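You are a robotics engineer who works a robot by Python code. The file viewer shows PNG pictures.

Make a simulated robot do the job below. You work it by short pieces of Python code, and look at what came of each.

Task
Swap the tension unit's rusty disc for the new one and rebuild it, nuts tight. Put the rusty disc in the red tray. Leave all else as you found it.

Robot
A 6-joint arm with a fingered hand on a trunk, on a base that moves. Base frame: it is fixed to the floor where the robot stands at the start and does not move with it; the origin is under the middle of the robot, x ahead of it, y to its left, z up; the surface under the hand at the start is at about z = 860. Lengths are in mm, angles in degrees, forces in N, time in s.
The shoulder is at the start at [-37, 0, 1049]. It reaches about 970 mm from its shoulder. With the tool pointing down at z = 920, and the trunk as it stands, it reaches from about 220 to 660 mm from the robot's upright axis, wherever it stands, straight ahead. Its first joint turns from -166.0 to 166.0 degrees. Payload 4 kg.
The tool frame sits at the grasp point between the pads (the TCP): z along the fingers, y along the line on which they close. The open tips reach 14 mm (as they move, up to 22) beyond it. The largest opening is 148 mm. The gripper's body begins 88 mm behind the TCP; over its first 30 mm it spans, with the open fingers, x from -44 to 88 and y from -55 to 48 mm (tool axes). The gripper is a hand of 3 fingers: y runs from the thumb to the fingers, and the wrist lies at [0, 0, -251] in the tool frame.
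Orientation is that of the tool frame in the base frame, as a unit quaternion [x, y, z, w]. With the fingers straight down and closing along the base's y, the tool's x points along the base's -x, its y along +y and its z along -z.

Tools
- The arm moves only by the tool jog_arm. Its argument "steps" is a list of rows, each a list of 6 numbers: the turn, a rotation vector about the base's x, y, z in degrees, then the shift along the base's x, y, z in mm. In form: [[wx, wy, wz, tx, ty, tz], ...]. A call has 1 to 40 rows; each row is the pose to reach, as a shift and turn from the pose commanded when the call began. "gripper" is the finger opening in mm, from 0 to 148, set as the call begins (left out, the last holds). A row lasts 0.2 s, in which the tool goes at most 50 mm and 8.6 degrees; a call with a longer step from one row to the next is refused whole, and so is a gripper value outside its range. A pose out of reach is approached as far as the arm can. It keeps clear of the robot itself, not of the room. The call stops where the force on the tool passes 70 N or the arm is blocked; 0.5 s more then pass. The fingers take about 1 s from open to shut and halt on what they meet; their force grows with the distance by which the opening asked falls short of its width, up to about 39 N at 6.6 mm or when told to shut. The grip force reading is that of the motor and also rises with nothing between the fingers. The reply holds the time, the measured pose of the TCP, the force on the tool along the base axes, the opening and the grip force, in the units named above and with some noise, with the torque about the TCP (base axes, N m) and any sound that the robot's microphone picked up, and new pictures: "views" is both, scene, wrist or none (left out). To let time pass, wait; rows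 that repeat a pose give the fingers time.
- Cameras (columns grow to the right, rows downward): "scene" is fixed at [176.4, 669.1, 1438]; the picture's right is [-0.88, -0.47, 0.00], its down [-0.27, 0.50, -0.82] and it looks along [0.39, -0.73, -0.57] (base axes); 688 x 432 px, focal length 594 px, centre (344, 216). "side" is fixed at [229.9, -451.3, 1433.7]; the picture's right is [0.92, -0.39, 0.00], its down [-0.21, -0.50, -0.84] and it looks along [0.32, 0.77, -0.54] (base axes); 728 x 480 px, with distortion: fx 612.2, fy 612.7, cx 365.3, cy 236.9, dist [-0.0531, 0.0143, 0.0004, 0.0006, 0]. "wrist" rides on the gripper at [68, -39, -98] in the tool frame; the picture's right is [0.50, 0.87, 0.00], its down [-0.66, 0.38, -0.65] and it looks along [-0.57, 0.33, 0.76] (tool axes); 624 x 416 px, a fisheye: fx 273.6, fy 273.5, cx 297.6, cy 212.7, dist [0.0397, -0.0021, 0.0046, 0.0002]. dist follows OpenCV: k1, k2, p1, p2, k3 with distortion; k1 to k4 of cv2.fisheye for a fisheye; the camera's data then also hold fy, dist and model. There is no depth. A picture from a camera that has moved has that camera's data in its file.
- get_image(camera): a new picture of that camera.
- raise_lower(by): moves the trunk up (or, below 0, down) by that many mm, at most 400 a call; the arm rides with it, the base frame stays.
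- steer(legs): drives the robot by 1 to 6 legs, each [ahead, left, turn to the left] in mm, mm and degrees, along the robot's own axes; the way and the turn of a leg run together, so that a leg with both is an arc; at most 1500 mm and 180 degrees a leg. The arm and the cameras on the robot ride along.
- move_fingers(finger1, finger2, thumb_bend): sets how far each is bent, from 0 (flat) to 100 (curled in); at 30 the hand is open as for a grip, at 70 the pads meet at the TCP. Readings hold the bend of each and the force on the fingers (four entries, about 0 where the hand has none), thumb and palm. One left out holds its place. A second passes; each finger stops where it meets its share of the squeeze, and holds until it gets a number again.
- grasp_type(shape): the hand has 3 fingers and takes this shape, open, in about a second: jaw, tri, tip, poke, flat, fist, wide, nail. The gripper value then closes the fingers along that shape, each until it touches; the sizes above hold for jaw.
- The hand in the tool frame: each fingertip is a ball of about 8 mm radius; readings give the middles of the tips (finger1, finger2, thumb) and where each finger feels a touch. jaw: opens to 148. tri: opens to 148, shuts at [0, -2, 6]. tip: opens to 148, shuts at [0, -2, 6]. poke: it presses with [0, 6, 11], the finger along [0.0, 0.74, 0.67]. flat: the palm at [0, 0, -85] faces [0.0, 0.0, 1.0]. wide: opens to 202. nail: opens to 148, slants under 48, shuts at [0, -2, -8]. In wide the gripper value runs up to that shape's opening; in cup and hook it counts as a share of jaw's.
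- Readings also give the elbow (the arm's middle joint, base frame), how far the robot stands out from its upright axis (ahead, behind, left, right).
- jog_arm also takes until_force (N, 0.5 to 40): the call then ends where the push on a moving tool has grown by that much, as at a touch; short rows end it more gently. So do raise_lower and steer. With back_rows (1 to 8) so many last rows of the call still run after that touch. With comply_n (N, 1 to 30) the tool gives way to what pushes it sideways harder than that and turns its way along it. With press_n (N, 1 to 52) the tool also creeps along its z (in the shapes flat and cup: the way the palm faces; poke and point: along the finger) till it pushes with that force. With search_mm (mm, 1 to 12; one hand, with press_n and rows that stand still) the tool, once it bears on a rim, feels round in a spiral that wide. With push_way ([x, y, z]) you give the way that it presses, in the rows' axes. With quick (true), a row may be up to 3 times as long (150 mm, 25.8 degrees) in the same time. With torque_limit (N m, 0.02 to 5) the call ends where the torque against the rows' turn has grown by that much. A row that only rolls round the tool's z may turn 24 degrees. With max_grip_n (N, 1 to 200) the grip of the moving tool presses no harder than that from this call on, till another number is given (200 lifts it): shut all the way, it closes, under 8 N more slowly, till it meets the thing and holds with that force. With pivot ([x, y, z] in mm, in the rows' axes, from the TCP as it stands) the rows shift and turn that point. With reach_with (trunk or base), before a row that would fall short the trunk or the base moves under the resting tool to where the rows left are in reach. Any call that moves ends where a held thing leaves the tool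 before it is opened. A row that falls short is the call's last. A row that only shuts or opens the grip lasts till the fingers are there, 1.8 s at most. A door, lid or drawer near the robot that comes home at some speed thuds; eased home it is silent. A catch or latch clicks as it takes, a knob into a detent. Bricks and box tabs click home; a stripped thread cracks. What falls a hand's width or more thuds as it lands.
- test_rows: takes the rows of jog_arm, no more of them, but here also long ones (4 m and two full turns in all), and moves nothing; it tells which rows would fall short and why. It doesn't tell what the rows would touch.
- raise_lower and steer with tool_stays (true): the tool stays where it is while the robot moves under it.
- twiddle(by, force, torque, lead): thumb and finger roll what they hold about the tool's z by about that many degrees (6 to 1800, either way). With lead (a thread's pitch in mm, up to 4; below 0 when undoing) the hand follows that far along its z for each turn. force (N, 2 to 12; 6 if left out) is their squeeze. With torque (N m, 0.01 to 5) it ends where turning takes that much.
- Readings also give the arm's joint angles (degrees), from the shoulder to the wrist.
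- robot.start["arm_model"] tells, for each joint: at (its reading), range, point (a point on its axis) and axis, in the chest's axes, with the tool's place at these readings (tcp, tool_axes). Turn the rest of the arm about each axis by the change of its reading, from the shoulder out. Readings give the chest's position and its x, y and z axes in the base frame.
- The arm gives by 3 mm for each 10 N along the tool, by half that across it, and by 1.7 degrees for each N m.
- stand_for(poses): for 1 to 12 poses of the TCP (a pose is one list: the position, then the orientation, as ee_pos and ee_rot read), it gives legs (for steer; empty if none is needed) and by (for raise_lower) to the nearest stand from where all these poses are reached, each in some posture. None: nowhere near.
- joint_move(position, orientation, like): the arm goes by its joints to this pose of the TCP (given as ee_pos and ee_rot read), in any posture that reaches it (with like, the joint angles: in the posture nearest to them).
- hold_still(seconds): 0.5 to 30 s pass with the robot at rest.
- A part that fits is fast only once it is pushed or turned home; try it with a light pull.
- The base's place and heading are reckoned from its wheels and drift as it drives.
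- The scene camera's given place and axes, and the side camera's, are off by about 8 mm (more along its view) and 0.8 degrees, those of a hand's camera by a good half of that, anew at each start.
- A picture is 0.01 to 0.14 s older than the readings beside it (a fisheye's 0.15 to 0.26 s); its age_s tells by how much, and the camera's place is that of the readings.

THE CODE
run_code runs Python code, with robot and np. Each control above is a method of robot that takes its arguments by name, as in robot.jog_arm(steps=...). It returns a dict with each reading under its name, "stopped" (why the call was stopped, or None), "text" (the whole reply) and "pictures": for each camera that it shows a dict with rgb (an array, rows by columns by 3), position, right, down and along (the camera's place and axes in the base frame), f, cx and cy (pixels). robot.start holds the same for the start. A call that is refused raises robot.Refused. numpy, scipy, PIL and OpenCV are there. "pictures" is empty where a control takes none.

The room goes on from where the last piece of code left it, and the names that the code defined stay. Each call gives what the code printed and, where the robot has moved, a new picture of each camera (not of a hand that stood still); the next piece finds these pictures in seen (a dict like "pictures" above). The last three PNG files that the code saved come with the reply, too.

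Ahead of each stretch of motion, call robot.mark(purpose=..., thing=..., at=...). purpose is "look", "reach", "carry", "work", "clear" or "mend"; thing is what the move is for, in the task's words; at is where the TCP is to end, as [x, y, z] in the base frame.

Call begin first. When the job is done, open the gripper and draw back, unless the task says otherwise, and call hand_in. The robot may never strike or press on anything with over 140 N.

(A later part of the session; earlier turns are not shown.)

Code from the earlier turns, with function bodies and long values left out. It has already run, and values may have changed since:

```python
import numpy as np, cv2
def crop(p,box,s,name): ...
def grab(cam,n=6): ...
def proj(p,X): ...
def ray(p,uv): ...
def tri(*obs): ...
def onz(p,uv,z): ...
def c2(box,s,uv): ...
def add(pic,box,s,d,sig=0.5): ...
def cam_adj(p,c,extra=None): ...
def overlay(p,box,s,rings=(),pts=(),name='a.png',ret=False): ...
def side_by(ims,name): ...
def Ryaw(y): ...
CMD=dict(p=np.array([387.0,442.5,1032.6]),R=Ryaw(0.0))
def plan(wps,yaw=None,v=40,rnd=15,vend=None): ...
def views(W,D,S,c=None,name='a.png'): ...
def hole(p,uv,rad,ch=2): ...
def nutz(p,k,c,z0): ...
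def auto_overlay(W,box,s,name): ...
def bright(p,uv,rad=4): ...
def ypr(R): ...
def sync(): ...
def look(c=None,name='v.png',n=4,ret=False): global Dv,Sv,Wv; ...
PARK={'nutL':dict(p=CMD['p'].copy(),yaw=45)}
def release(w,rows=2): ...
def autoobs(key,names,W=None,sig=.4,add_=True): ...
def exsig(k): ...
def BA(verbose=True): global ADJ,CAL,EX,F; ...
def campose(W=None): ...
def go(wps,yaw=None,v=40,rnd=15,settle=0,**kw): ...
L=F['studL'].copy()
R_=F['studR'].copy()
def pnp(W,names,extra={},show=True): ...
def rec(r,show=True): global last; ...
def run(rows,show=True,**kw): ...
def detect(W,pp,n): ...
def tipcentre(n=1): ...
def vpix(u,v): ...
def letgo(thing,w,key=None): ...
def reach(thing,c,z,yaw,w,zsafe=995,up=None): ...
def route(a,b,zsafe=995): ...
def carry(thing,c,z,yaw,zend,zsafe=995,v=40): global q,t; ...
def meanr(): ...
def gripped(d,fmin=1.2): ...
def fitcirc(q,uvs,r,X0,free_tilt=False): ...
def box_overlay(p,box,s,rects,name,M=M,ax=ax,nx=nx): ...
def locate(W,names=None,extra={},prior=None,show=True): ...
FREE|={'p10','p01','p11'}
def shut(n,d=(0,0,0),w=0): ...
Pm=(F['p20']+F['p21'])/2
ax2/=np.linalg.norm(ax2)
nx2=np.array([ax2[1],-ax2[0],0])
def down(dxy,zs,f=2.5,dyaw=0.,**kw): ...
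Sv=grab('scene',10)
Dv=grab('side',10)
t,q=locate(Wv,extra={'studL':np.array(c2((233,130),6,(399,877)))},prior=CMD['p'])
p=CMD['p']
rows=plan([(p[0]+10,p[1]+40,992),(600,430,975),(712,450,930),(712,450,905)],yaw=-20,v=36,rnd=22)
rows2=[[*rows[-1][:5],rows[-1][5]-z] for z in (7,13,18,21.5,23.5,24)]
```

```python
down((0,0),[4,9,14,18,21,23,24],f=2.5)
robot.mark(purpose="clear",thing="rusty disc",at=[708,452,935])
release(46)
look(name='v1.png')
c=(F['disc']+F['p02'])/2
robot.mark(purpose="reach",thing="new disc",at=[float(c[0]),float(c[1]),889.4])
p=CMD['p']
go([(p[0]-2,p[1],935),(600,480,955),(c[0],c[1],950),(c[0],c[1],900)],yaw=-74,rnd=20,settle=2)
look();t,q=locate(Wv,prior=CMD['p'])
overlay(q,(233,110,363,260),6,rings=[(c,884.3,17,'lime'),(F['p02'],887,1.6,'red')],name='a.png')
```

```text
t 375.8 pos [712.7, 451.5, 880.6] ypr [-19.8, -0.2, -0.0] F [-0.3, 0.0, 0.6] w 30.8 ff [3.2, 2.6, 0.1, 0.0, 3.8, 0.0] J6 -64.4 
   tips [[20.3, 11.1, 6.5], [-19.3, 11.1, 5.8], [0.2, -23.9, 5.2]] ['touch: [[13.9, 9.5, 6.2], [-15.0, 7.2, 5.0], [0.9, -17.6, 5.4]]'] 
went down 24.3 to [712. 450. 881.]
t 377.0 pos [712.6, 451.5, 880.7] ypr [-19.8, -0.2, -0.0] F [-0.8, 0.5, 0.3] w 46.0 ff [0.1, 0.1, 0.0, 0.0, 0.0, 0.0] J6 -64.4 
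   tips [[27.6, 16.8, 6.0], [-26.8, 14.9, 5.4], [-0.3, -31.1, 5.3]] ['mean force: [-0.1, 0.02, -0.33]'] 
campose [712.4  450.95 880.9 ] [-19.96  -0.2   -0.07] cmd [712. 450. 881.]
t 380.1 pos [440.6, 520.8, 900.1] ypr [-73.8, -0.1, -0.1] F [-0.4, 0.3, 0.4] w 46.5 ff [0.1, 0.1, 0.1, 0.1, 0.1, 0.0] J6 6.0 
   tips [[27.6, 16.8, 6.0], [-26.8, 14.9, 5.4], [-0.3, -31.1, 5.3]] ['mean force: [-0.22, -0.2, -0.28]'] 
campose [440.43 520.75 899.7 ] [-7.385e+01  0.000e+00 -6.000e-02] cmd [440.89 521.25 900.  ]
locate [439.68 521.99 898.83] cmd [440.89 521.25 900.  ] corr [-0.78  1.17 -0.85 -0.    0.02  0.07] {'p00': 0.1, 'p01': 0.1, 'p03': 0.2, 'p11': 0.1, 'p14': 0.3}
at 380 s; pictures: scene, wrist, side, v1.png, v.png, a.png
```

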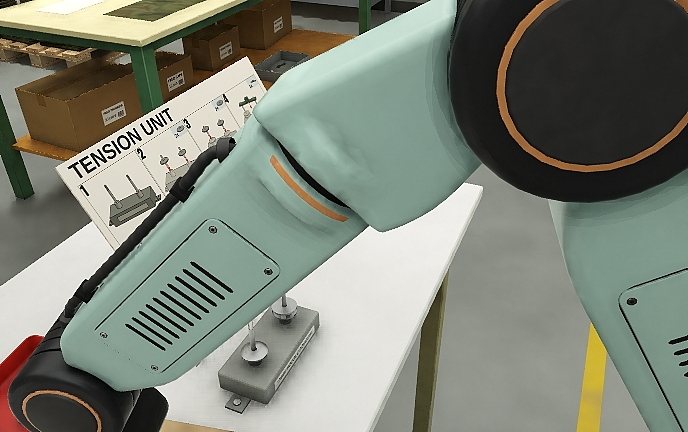

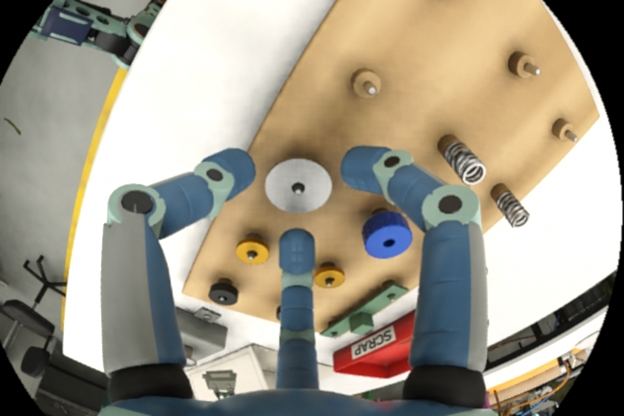

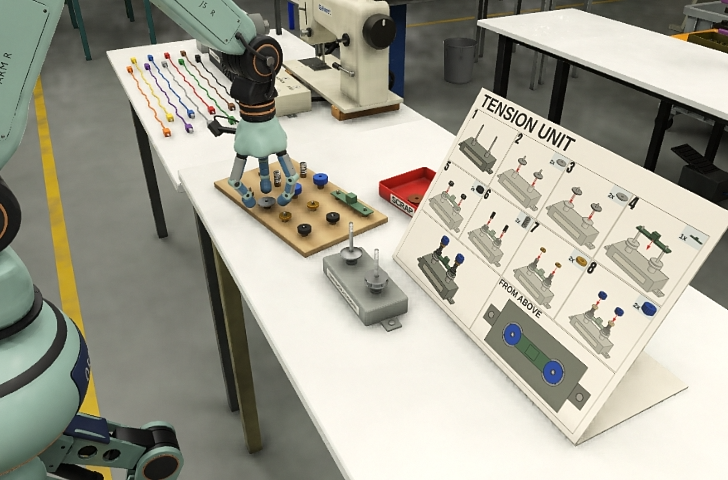

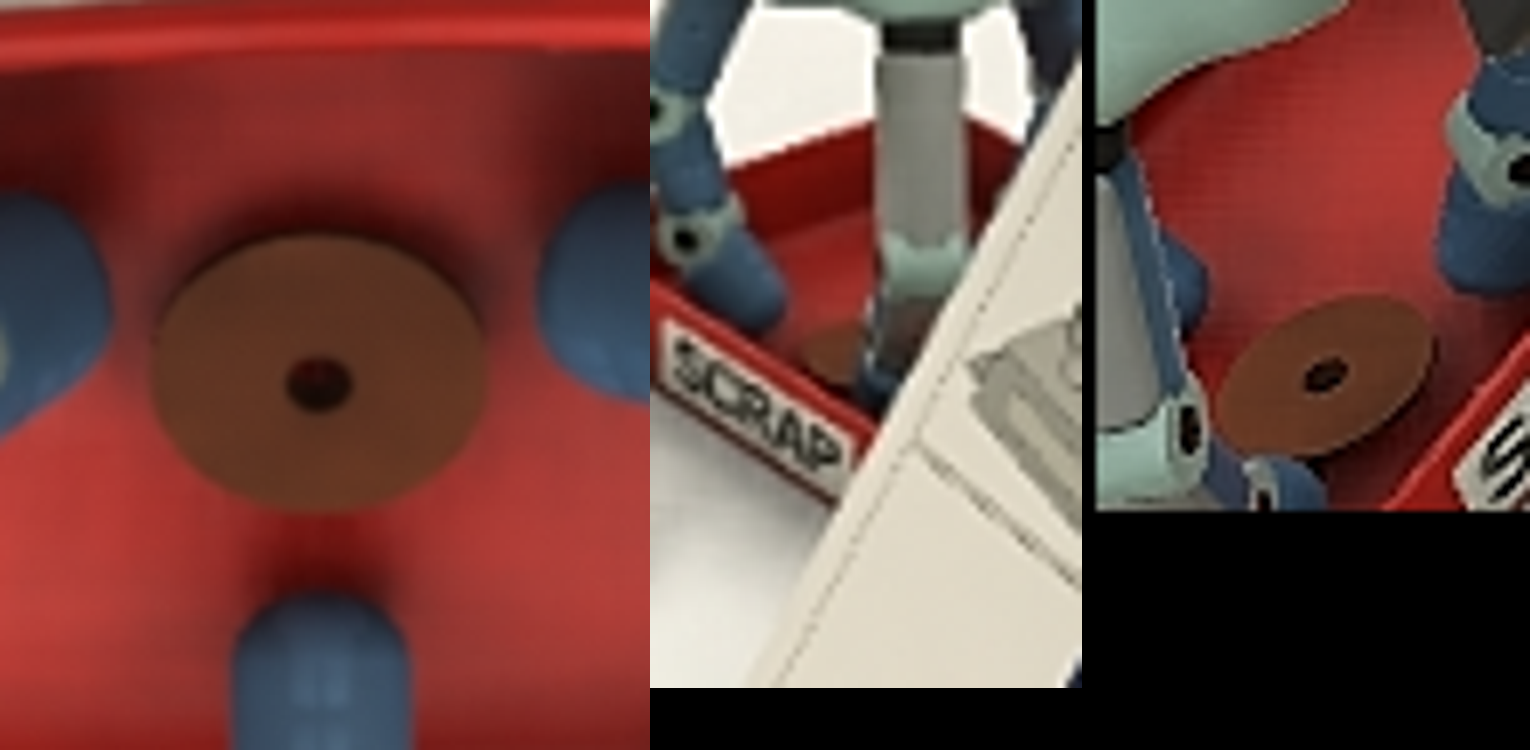

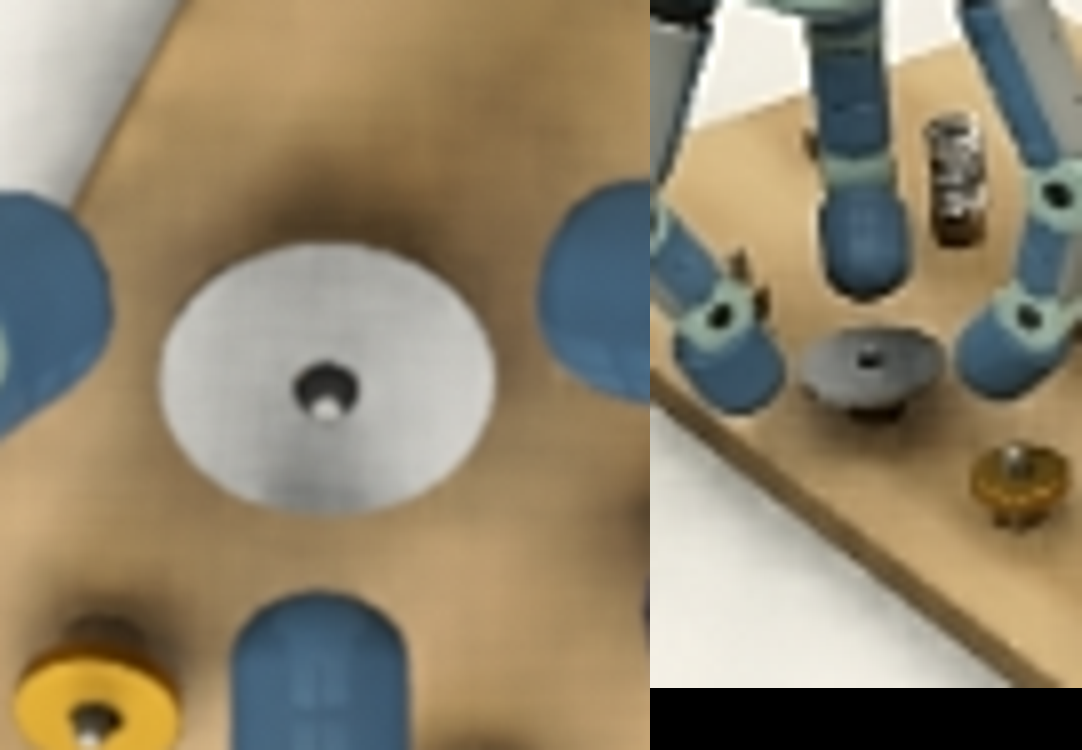

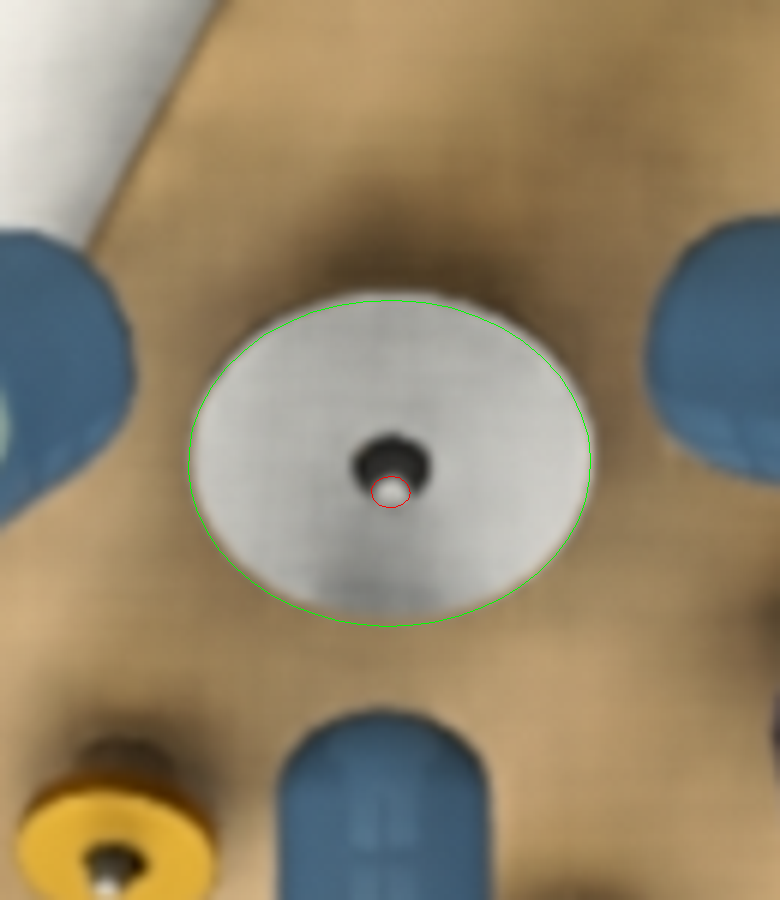

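```python
CMD['p']=t.copy()
go([(440.9,521.3,889.1)],v=7,settle=1)
shut(5);gripped(34);look()
t,q=locate(Wv,prior=CMD['p'],names=sorted(FREE|{'p02'}))
overlay(q,(233,110,363,260),6,rings=[(c,884,17,'lime'),(F['p02'],887,1.6,'red')],name='a.png')
```

```text
t 380.9 pos [443.6, 520.8, 891.0] ypr [-73.8, -0.1, -0.1] F [-0.4, -0.1, -0.1] w 46.5 ff [0.0, 0.1, 0.0, 0.1, 0.1, 0.1] J6 5.8 
   tips [[27.6, 16.8, 6.0], [-26.8, 14.9, 5.4], [-0.3, -31.1, 5.3]] [] 
t 382.3 pos [443.8, 521.2, 890.8] ypr [-73.8, -0.1, -0.1] F [-0.1, 0.3, 0.0] w 29.8 ff [5.4, 4.6, 0.1, 0.0, 5.4, 0.0] J6 5.8 
   tips [[19.0, 12.1, 5.7], [-19.1, 10.5, 6.6], [-0.7, -22.8, 5.7]] ['mean force: [0.07, 0.03, 0.25]', 'touch: [[14.9, 9.6, 5.4], [-13.7, 8.1, 5.6], [1.1, -16.4, 5.6]]'] 
grip dia ~ 33.4 OK
campose [443.68 520.33 889.95] [-7.379e+01 -5.000e-02 -5.000e-02] cmd [440.9 521.3 889.1]
locate [441.67 521.45 889.49] cmd [440.9 521.3 889.1] corr [-2.    1.07 -0.42  0.02  0.01  0.01] {'p00': 0.1, 'p01': 0.2, 'p03': 0.1, 'p11': 0.1, 'p14': 0.1}
at 382 s; pictures: scene, wrist, side, v.png, a.png
```

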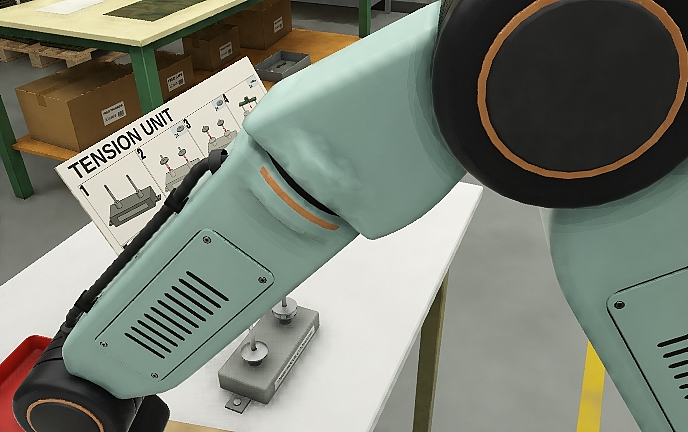

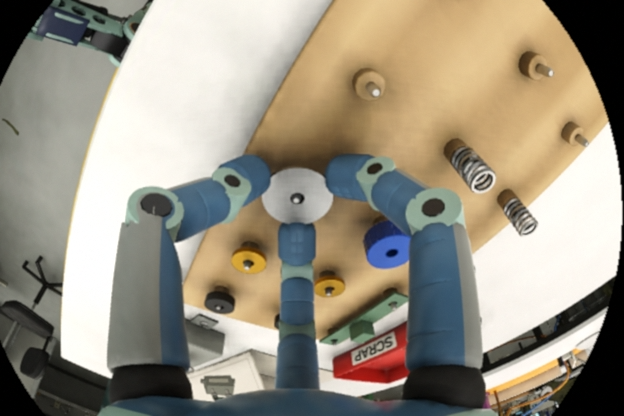

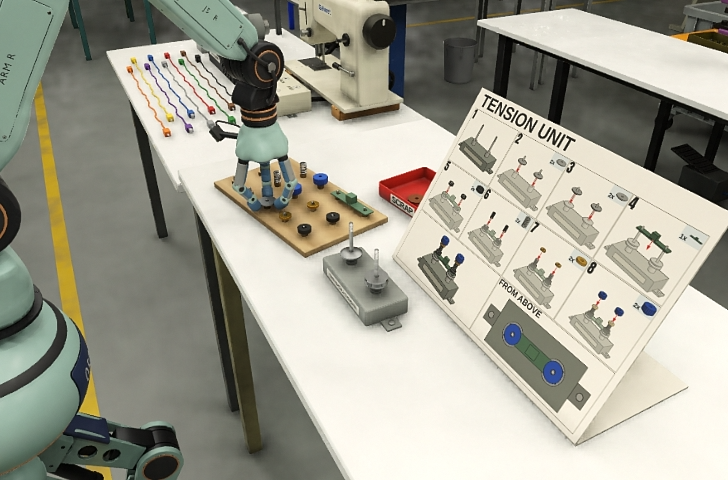

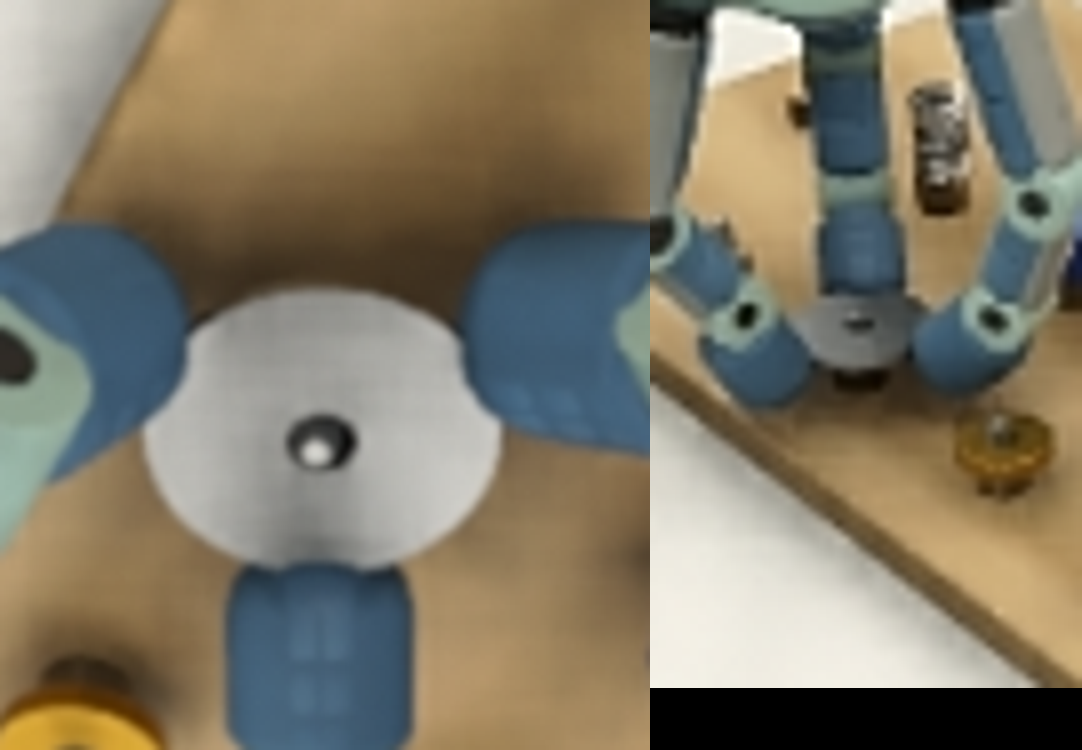

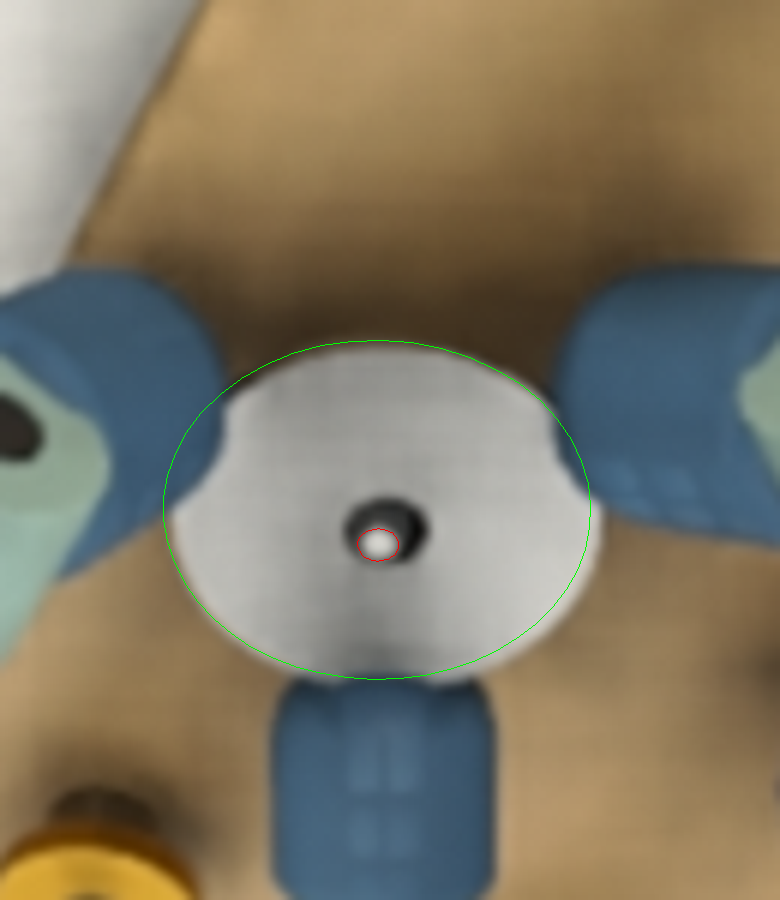

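```python
CMD['p']=t.copy()
h=onz(q,vpix(322,442),884.1);o=h-t;print(o,tipcentre());HD=o[2]
carry('new disc',L[:2]-o[:2],977,-74,920,zsafe=995,v=36)
overlay(q,(200,30,420,260),5,pts=[F['scrL'],F['studL'],F['studR']],rings=[(L,z,3,'cyan') for z in (910,930,950)],name='a.png')
```

```text
[ 0.22809465 -0.04581753 -5.39142228] [-0.5402531   0.30574414]
t 385.4 pos [512.2, 274.7, 977.9] ypr [-73.8, -0.1, -0.1] F [-0.1, 0.8, -0.5] w 28.6 ff [5.3, 4.0, 0.0, 0.0, 5.0, 0.0] J6 -30.4 
   tips [[19.0, 12.1, 5.7], [-19.1, 10.5, 6.6], [-0.7, -22.8, 5.7]] ['mean force: [-0.06, -0.07, -0.61]', 'touch: [[15.3, 8.3, 5.5], [-14.3, 8.2, 5.8], [1.4, -17.2, 5.5]]'] 
campose [511.56 276.04 976.87] [-7.381e+01  1.000e-02 -3.000e-02] cmd [509.57 276.15 977.  ]
locate [510.58 276.11 978.21] cmd [509.57 276.15 977.  ] corr [-1.02  0.05  1.33  0.   -0.01  0.02] {'p10': 0.3, 'scrL': 0.3}
at 385 s; pictures: scene, wrist, side, v.png, a.png
```

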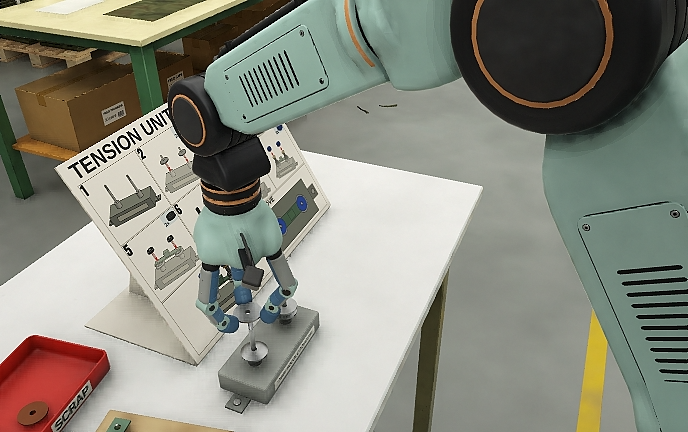

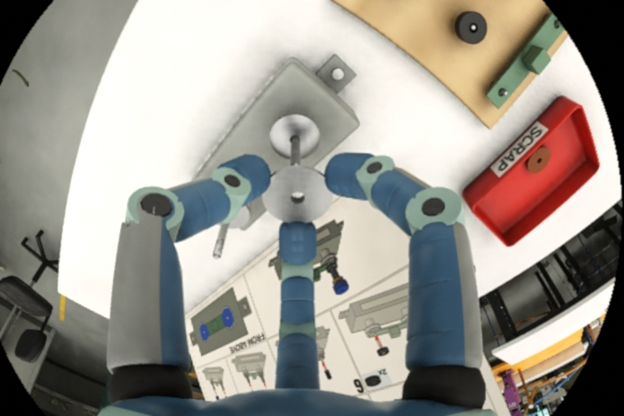

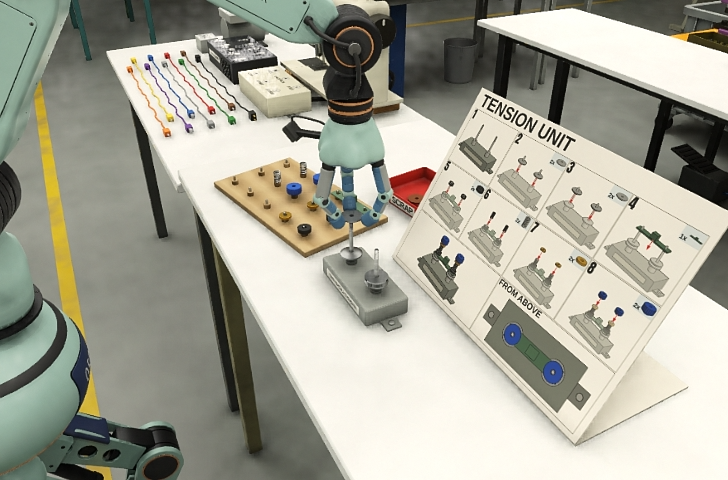

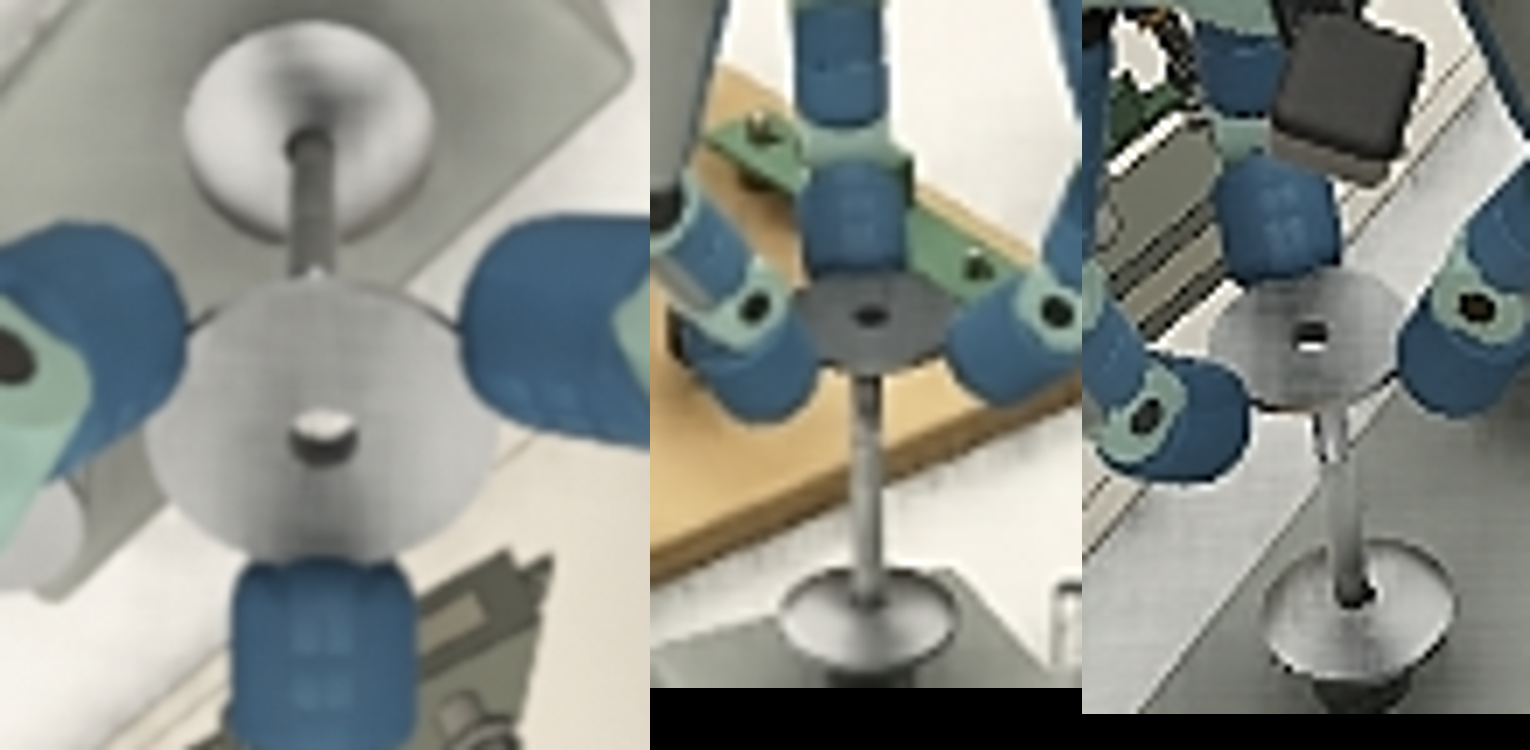

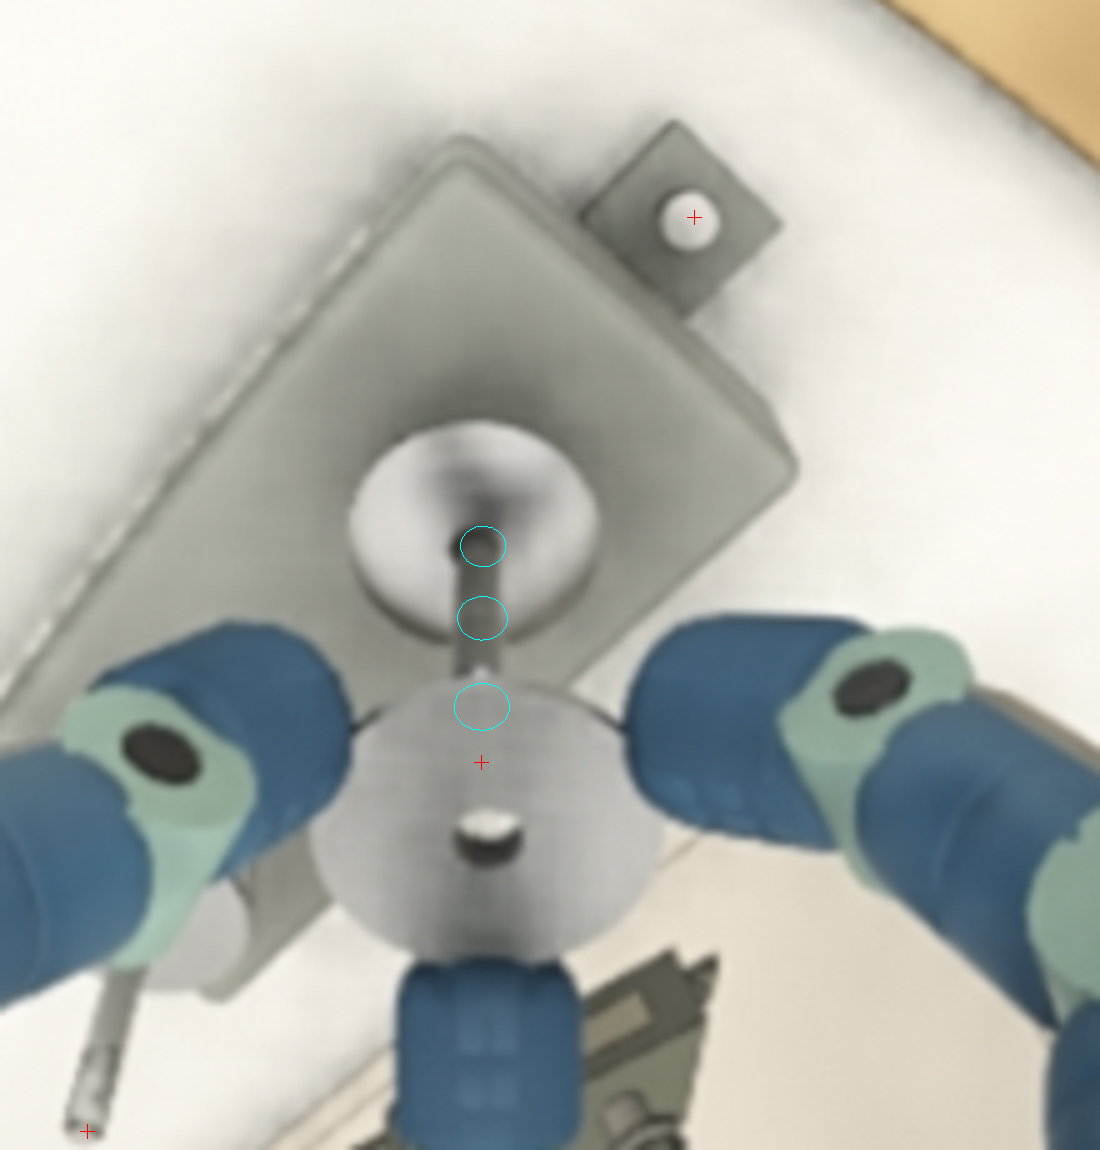

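```python
def vmap(k,uv,c=None):
    c=campose(Wv)[0] if c is None else np.array(c,float)
    if k=='W': return np.array(vpix(*uv))
    qq,h,x0=(Dv,27,650) if k=='D' else (Sv,32,650+432)
    u,v=proj(cam_adj(qq,CAL[k]),c-[0,0,12])[0].astype(int)
    return np.array(c2((u-h,v-int(h*1.6)),int(230/h),(uv[0]-x0,uv[1])))
def shaft(q,W,X,z):
    # middle of the stud's shaft across the picture, at height z
    u,v=proj(q,[X[0],X[1],z])[0];return u,v
t,q=locate(Wv,extra={'studR':np.array(c2((200,30),5,(85,1130))),(float(L[0]),float(L[1]),909.5):np.array(c2((200,30),5,(477,546)))},prior=CMD['p'])
hW=onz(q,vmap('W',(324,437)),t[2]+HD)
Da=cam_adj(Dv,CAL['D']);Sa=cam_adj(Sv,CAL['S'])
print(hW,tri((Da,vmap('D',(871,316))),(Sa,vmap('S',(1311,336)))),tri((q,vmap('W',(324,437))),(Da,vmap('D',(871,316))),(Sa,vmap('S',(1311,336)))),L)
print(tri((Da,vmap('D',(867,601))),(Sa,vmap('S',(1353,596)))))
```

```text
locate [510.86 276.41 978.22] cmd [510.58 276.11 978.21] corr [-0.72  0.38  1.33 -0.04  0.01  0.05] {'p10': 0.3, 'scrL': 0.6, 'studR': 0.3, (509.79799469928685, 276.1041319334669, 909.5): 0.7}
[510.7 276.9 972.8] (array([511.2, 276.7, 971.5]), [0.1, 0.1]) (array([511.2, 276.5, 971.6]), [0.3, 0.1, 0.2]) [509.7979947  276.10413193 960.53752204]
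(array([509.5, 276.1, 909.5]), [0.2, 0.2])
at 385 s; pictures: none, as the robot has not moved
```

```python
CMD['p']=t.copy()
def thread_on(d,gap,total,f=2.,dyaw=0.):
    zs=[1.0]
    while zs[-1]<total+1.4:
        z=zs[-1]
        if z<gap-3: s=2
        elif z<gap+2.5: s=1
        elif z<total-9: s=min(4.5,1+(z-gap-2.5)*.5+.5)
        elif z<total-2.5: s=2
        else: s=.7
        zs.append(z+s)
    return down(d,zs,f=f,dyaw=dyaw)
thread_on((-1.35,-0.5),6,57.3)
look();t,q=locate(Wv,prior=CMD['p'])
```

```text
t 388.7 pos [509.9, 275.1, 956.4] ypr [-73.8, -0.1, -0.1] F [0.4, -0.4, -0.7] w 29.1 ff [4.7, 4.4, 0.0, 0.0, 5.0, 0.0] J6 -30.6 
   tips [[20.8, 10.2, 5.6], [-19.1, 10.5, 6.6], [-0.7, -22.8, 5.7]] ['touch: [[15.4, 7.9, 5.7], [-15.3, 6.8, 7.1], [0.9, -17.2, 6.2]]'] STOP: stopped in row 14: the force on the tool changed by as much as was asked; the commanded pose now lies on the r
went down 21.46 to [509.51 275.91 956.77]
campose [508.48 275.88 955.41] [-7.375e+01  3.000e-02 -9.000e-02] cmd [509.51 275.91 956.77]
locate [508.23 275.53 956.82] cmd [509.51 275.91 956.77] corr [-0.25 -0.36  1.41 -0.01  0.01  0.01] {'p10': 0.2, 'scrL': 0.2}
at 389 s; pictures: scene, wrist, side, v.png
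```

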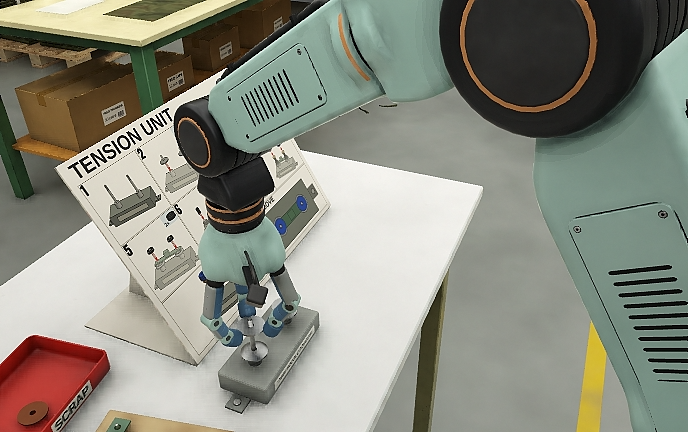

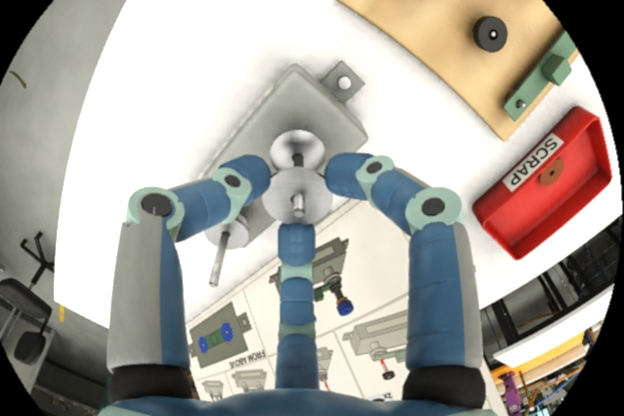

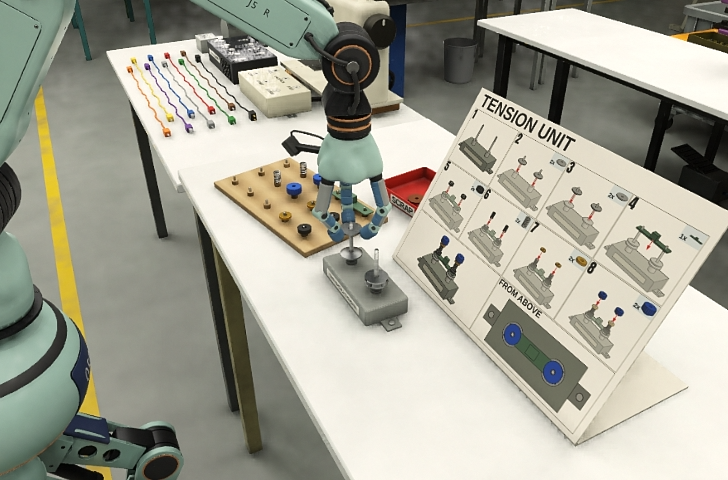

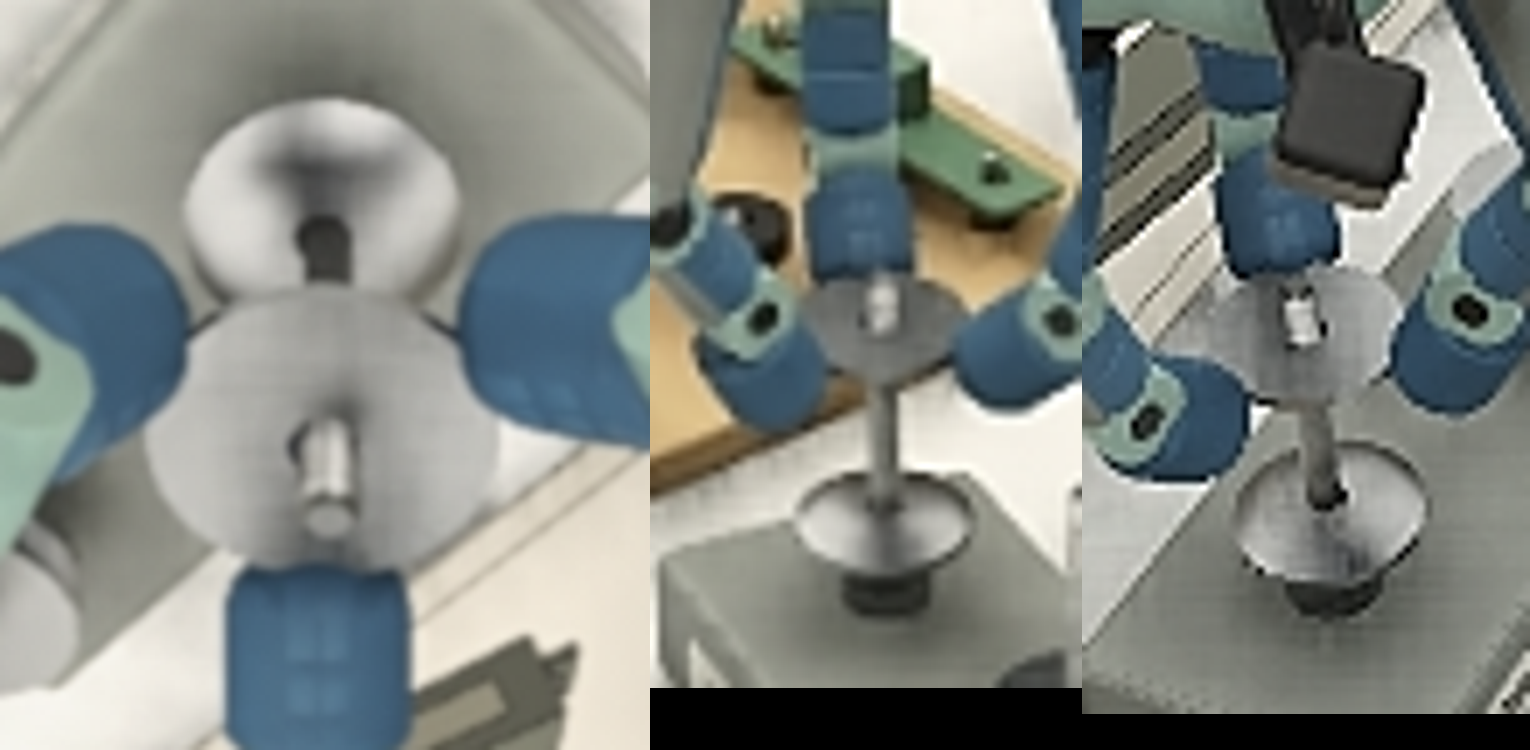

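```python
CMD['p']=t.copy()
down((0.7,0.3),[2,6,10.5,15,19.5,24,28,31,33,34.5,35.5,36.2,36.9,37.6,38.3],f=3)
look();t,q=locate(Wv,prior=CMD['p'])
```

```text
t 392.1 pos [509.8, 276.0, 919.9] ypr [-73.8, -0.1, -0.1] F [-0.3, -0.8, 2.1] w 29.1 ff [5.4, 4.3, 0.0, 0.0, 4.8, 0.0] J6 -30.6 
   tips [[19.2, 12.1, 5.0], [-19.3, 11.9, 5.9], [-0.7, -22.8, 5.7]] ['touch: [[13.8, 10.0, 4.9], [-15.5, 8.5, 5.3], [1.2, -16.8, 5.3]]'] 
went down 36.9 to [508.93 275.83 918.52]
campose [509.4  276.12 918.51] [-7.379e+01 -6.000e-02 -1.000e-01] cmd [508.93 275.83 918.52]
locate [509.06 276.33 918.68] cmd [508.93 275.83 918.52] corr [-0.35  0.19  0.17  0.01  0.    0.  ] {'p10': 0.0}
at 392 s; pictures: scene, wrist, side, v.png
```

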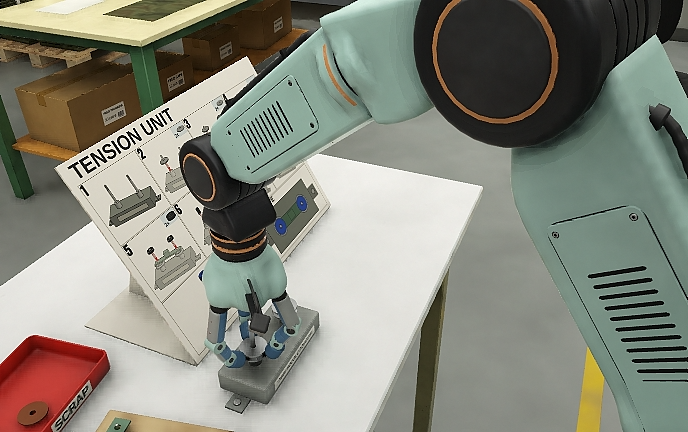

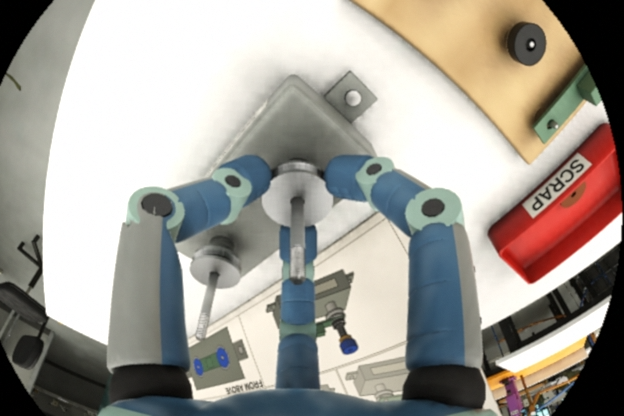

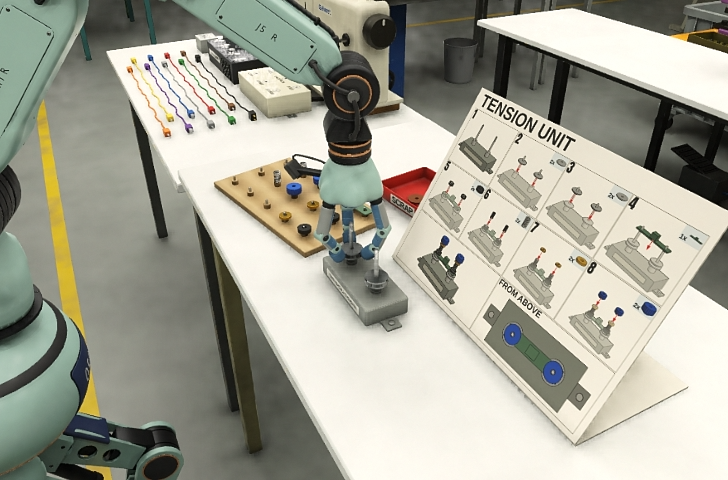

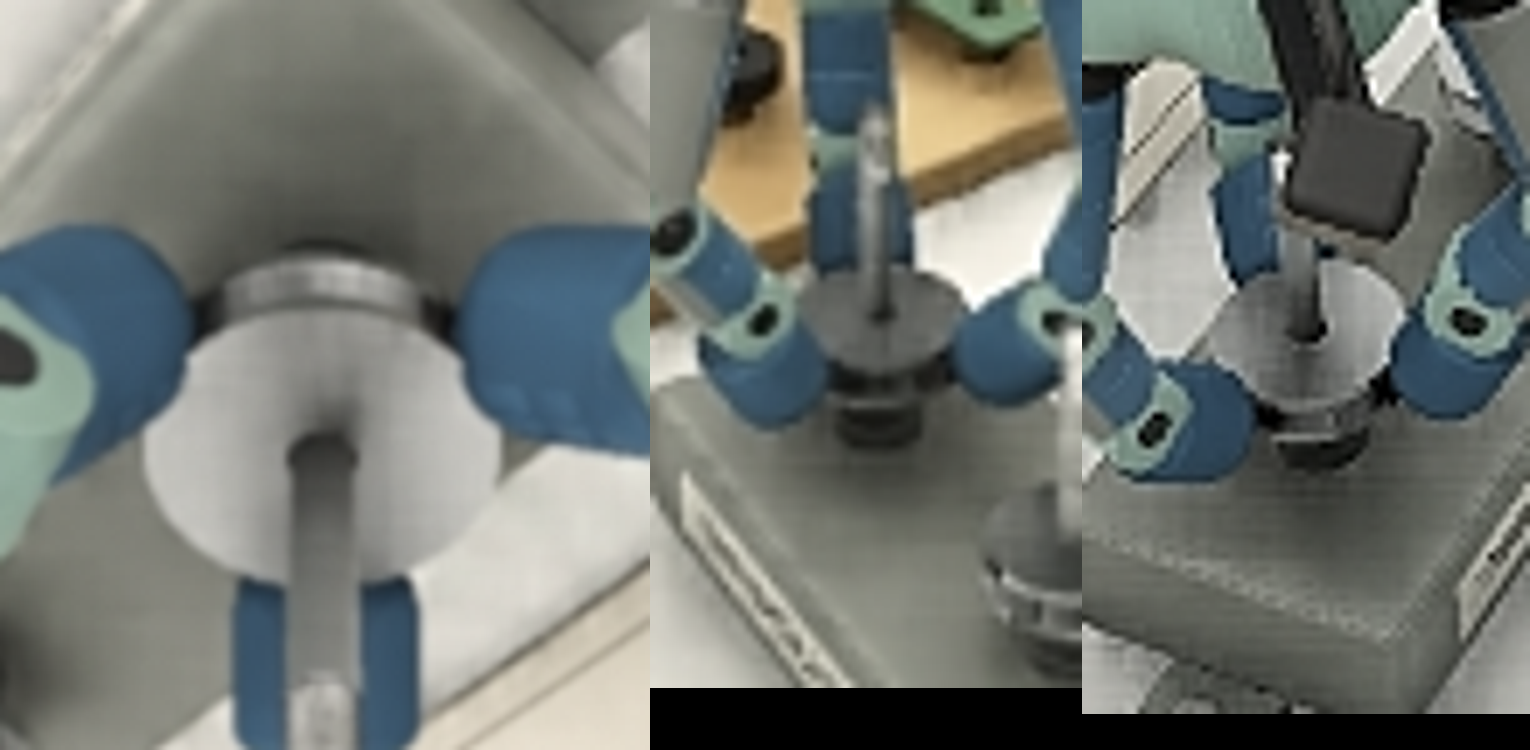

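```python
letgo('new disc',46)
FREE|={'p02'}
G2=Pm+3*nx2
t,q=reach('bridge',G2,898.4,-73.3,32,zsafe=990)
print(t-[G2[0],G2[1],898.4],PARK['bridge'])
box_overlay(q,(200,60,420,310),5,[(51.5,10,883.4,'yellow'),(9,6.5,896,'red')],'a.png',M=Pm,ax=ax2,nx=nx2)
Sv=grab('scene',8);Dv=grab('side',8)
st=[(914.3,17,'lime'),(906,17,'red')]
rings=[(c,z,r,col) for c in (L,R_) for z,r,col in st]
side_by([overlay(cam_adj(Sv,CAL['S']),(232,272,304,372),9,rings,ret=True),overlay(cam_adj(Dv,CAL['D']),(334,218,396,300),11,rings,ret=True)],'b.png')
```

```text
t 393.3 pos [509.8, 275.4, 918.0] ypr [-73.8, -0.1, -0.1] F [0.3, -1.1, 0.8] w 44.9 ff [0.1, 0.1, 0.1, 0.1, 0.0, 0.0] J6 -30.7 
   tips [[26.8, 16.7, 6.7], [-26.9, 15.6, 7.0], [-0.1, -30.8, 6.1]] ['mean force: [-0.01, 0.09, 0.82]'] 
locate [508.82 276.19 917.77] cmd [508.93 275.83 918.52] corr [-0.57 -0.76  0.04 -0.01  0.01  0.  ] {'p10': 0.0}
t 396.3 pos [586.8, 463.6, 899.4] ypr [-73.3, -0.2, -0.1] F [0.0, 0.1, -0.8] w 31.1 ff [0.0, 0.0, 0.0, 0.1, 0.0, 0.1] J6 -7.3 
   tips [[21.5, 11.9, 5.8], [-20.6, 12.0, 5.1], [0.1, -23.2, 6.4]] ['mean force: [0.12, -0.18, -0.21]'] 
campose [587.99 464.34 899.1 ] [-73.37  -0.29  -0.17] cmd [585.66 464.95 898.4 ]
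locate [586.39 465.57 898.24] cmd [585.66 464.95 898.4 ] corr [-1.57  1.16 -0.81  0.04  0.02 -0.  ] {'p00': 0.2, 'p01': 0.4, 'p10': 0.4, 'p11': 0.0, 'p21': 0.2}
[ 0.736102    0.6191922  -0.16178055] {'p': array([586.31153659, 465.70223278, 897.77890225]), 'yaw': -72.81}
at 396 s; pictures: scene, wrist, side, v0.png, a.png, b.png
```

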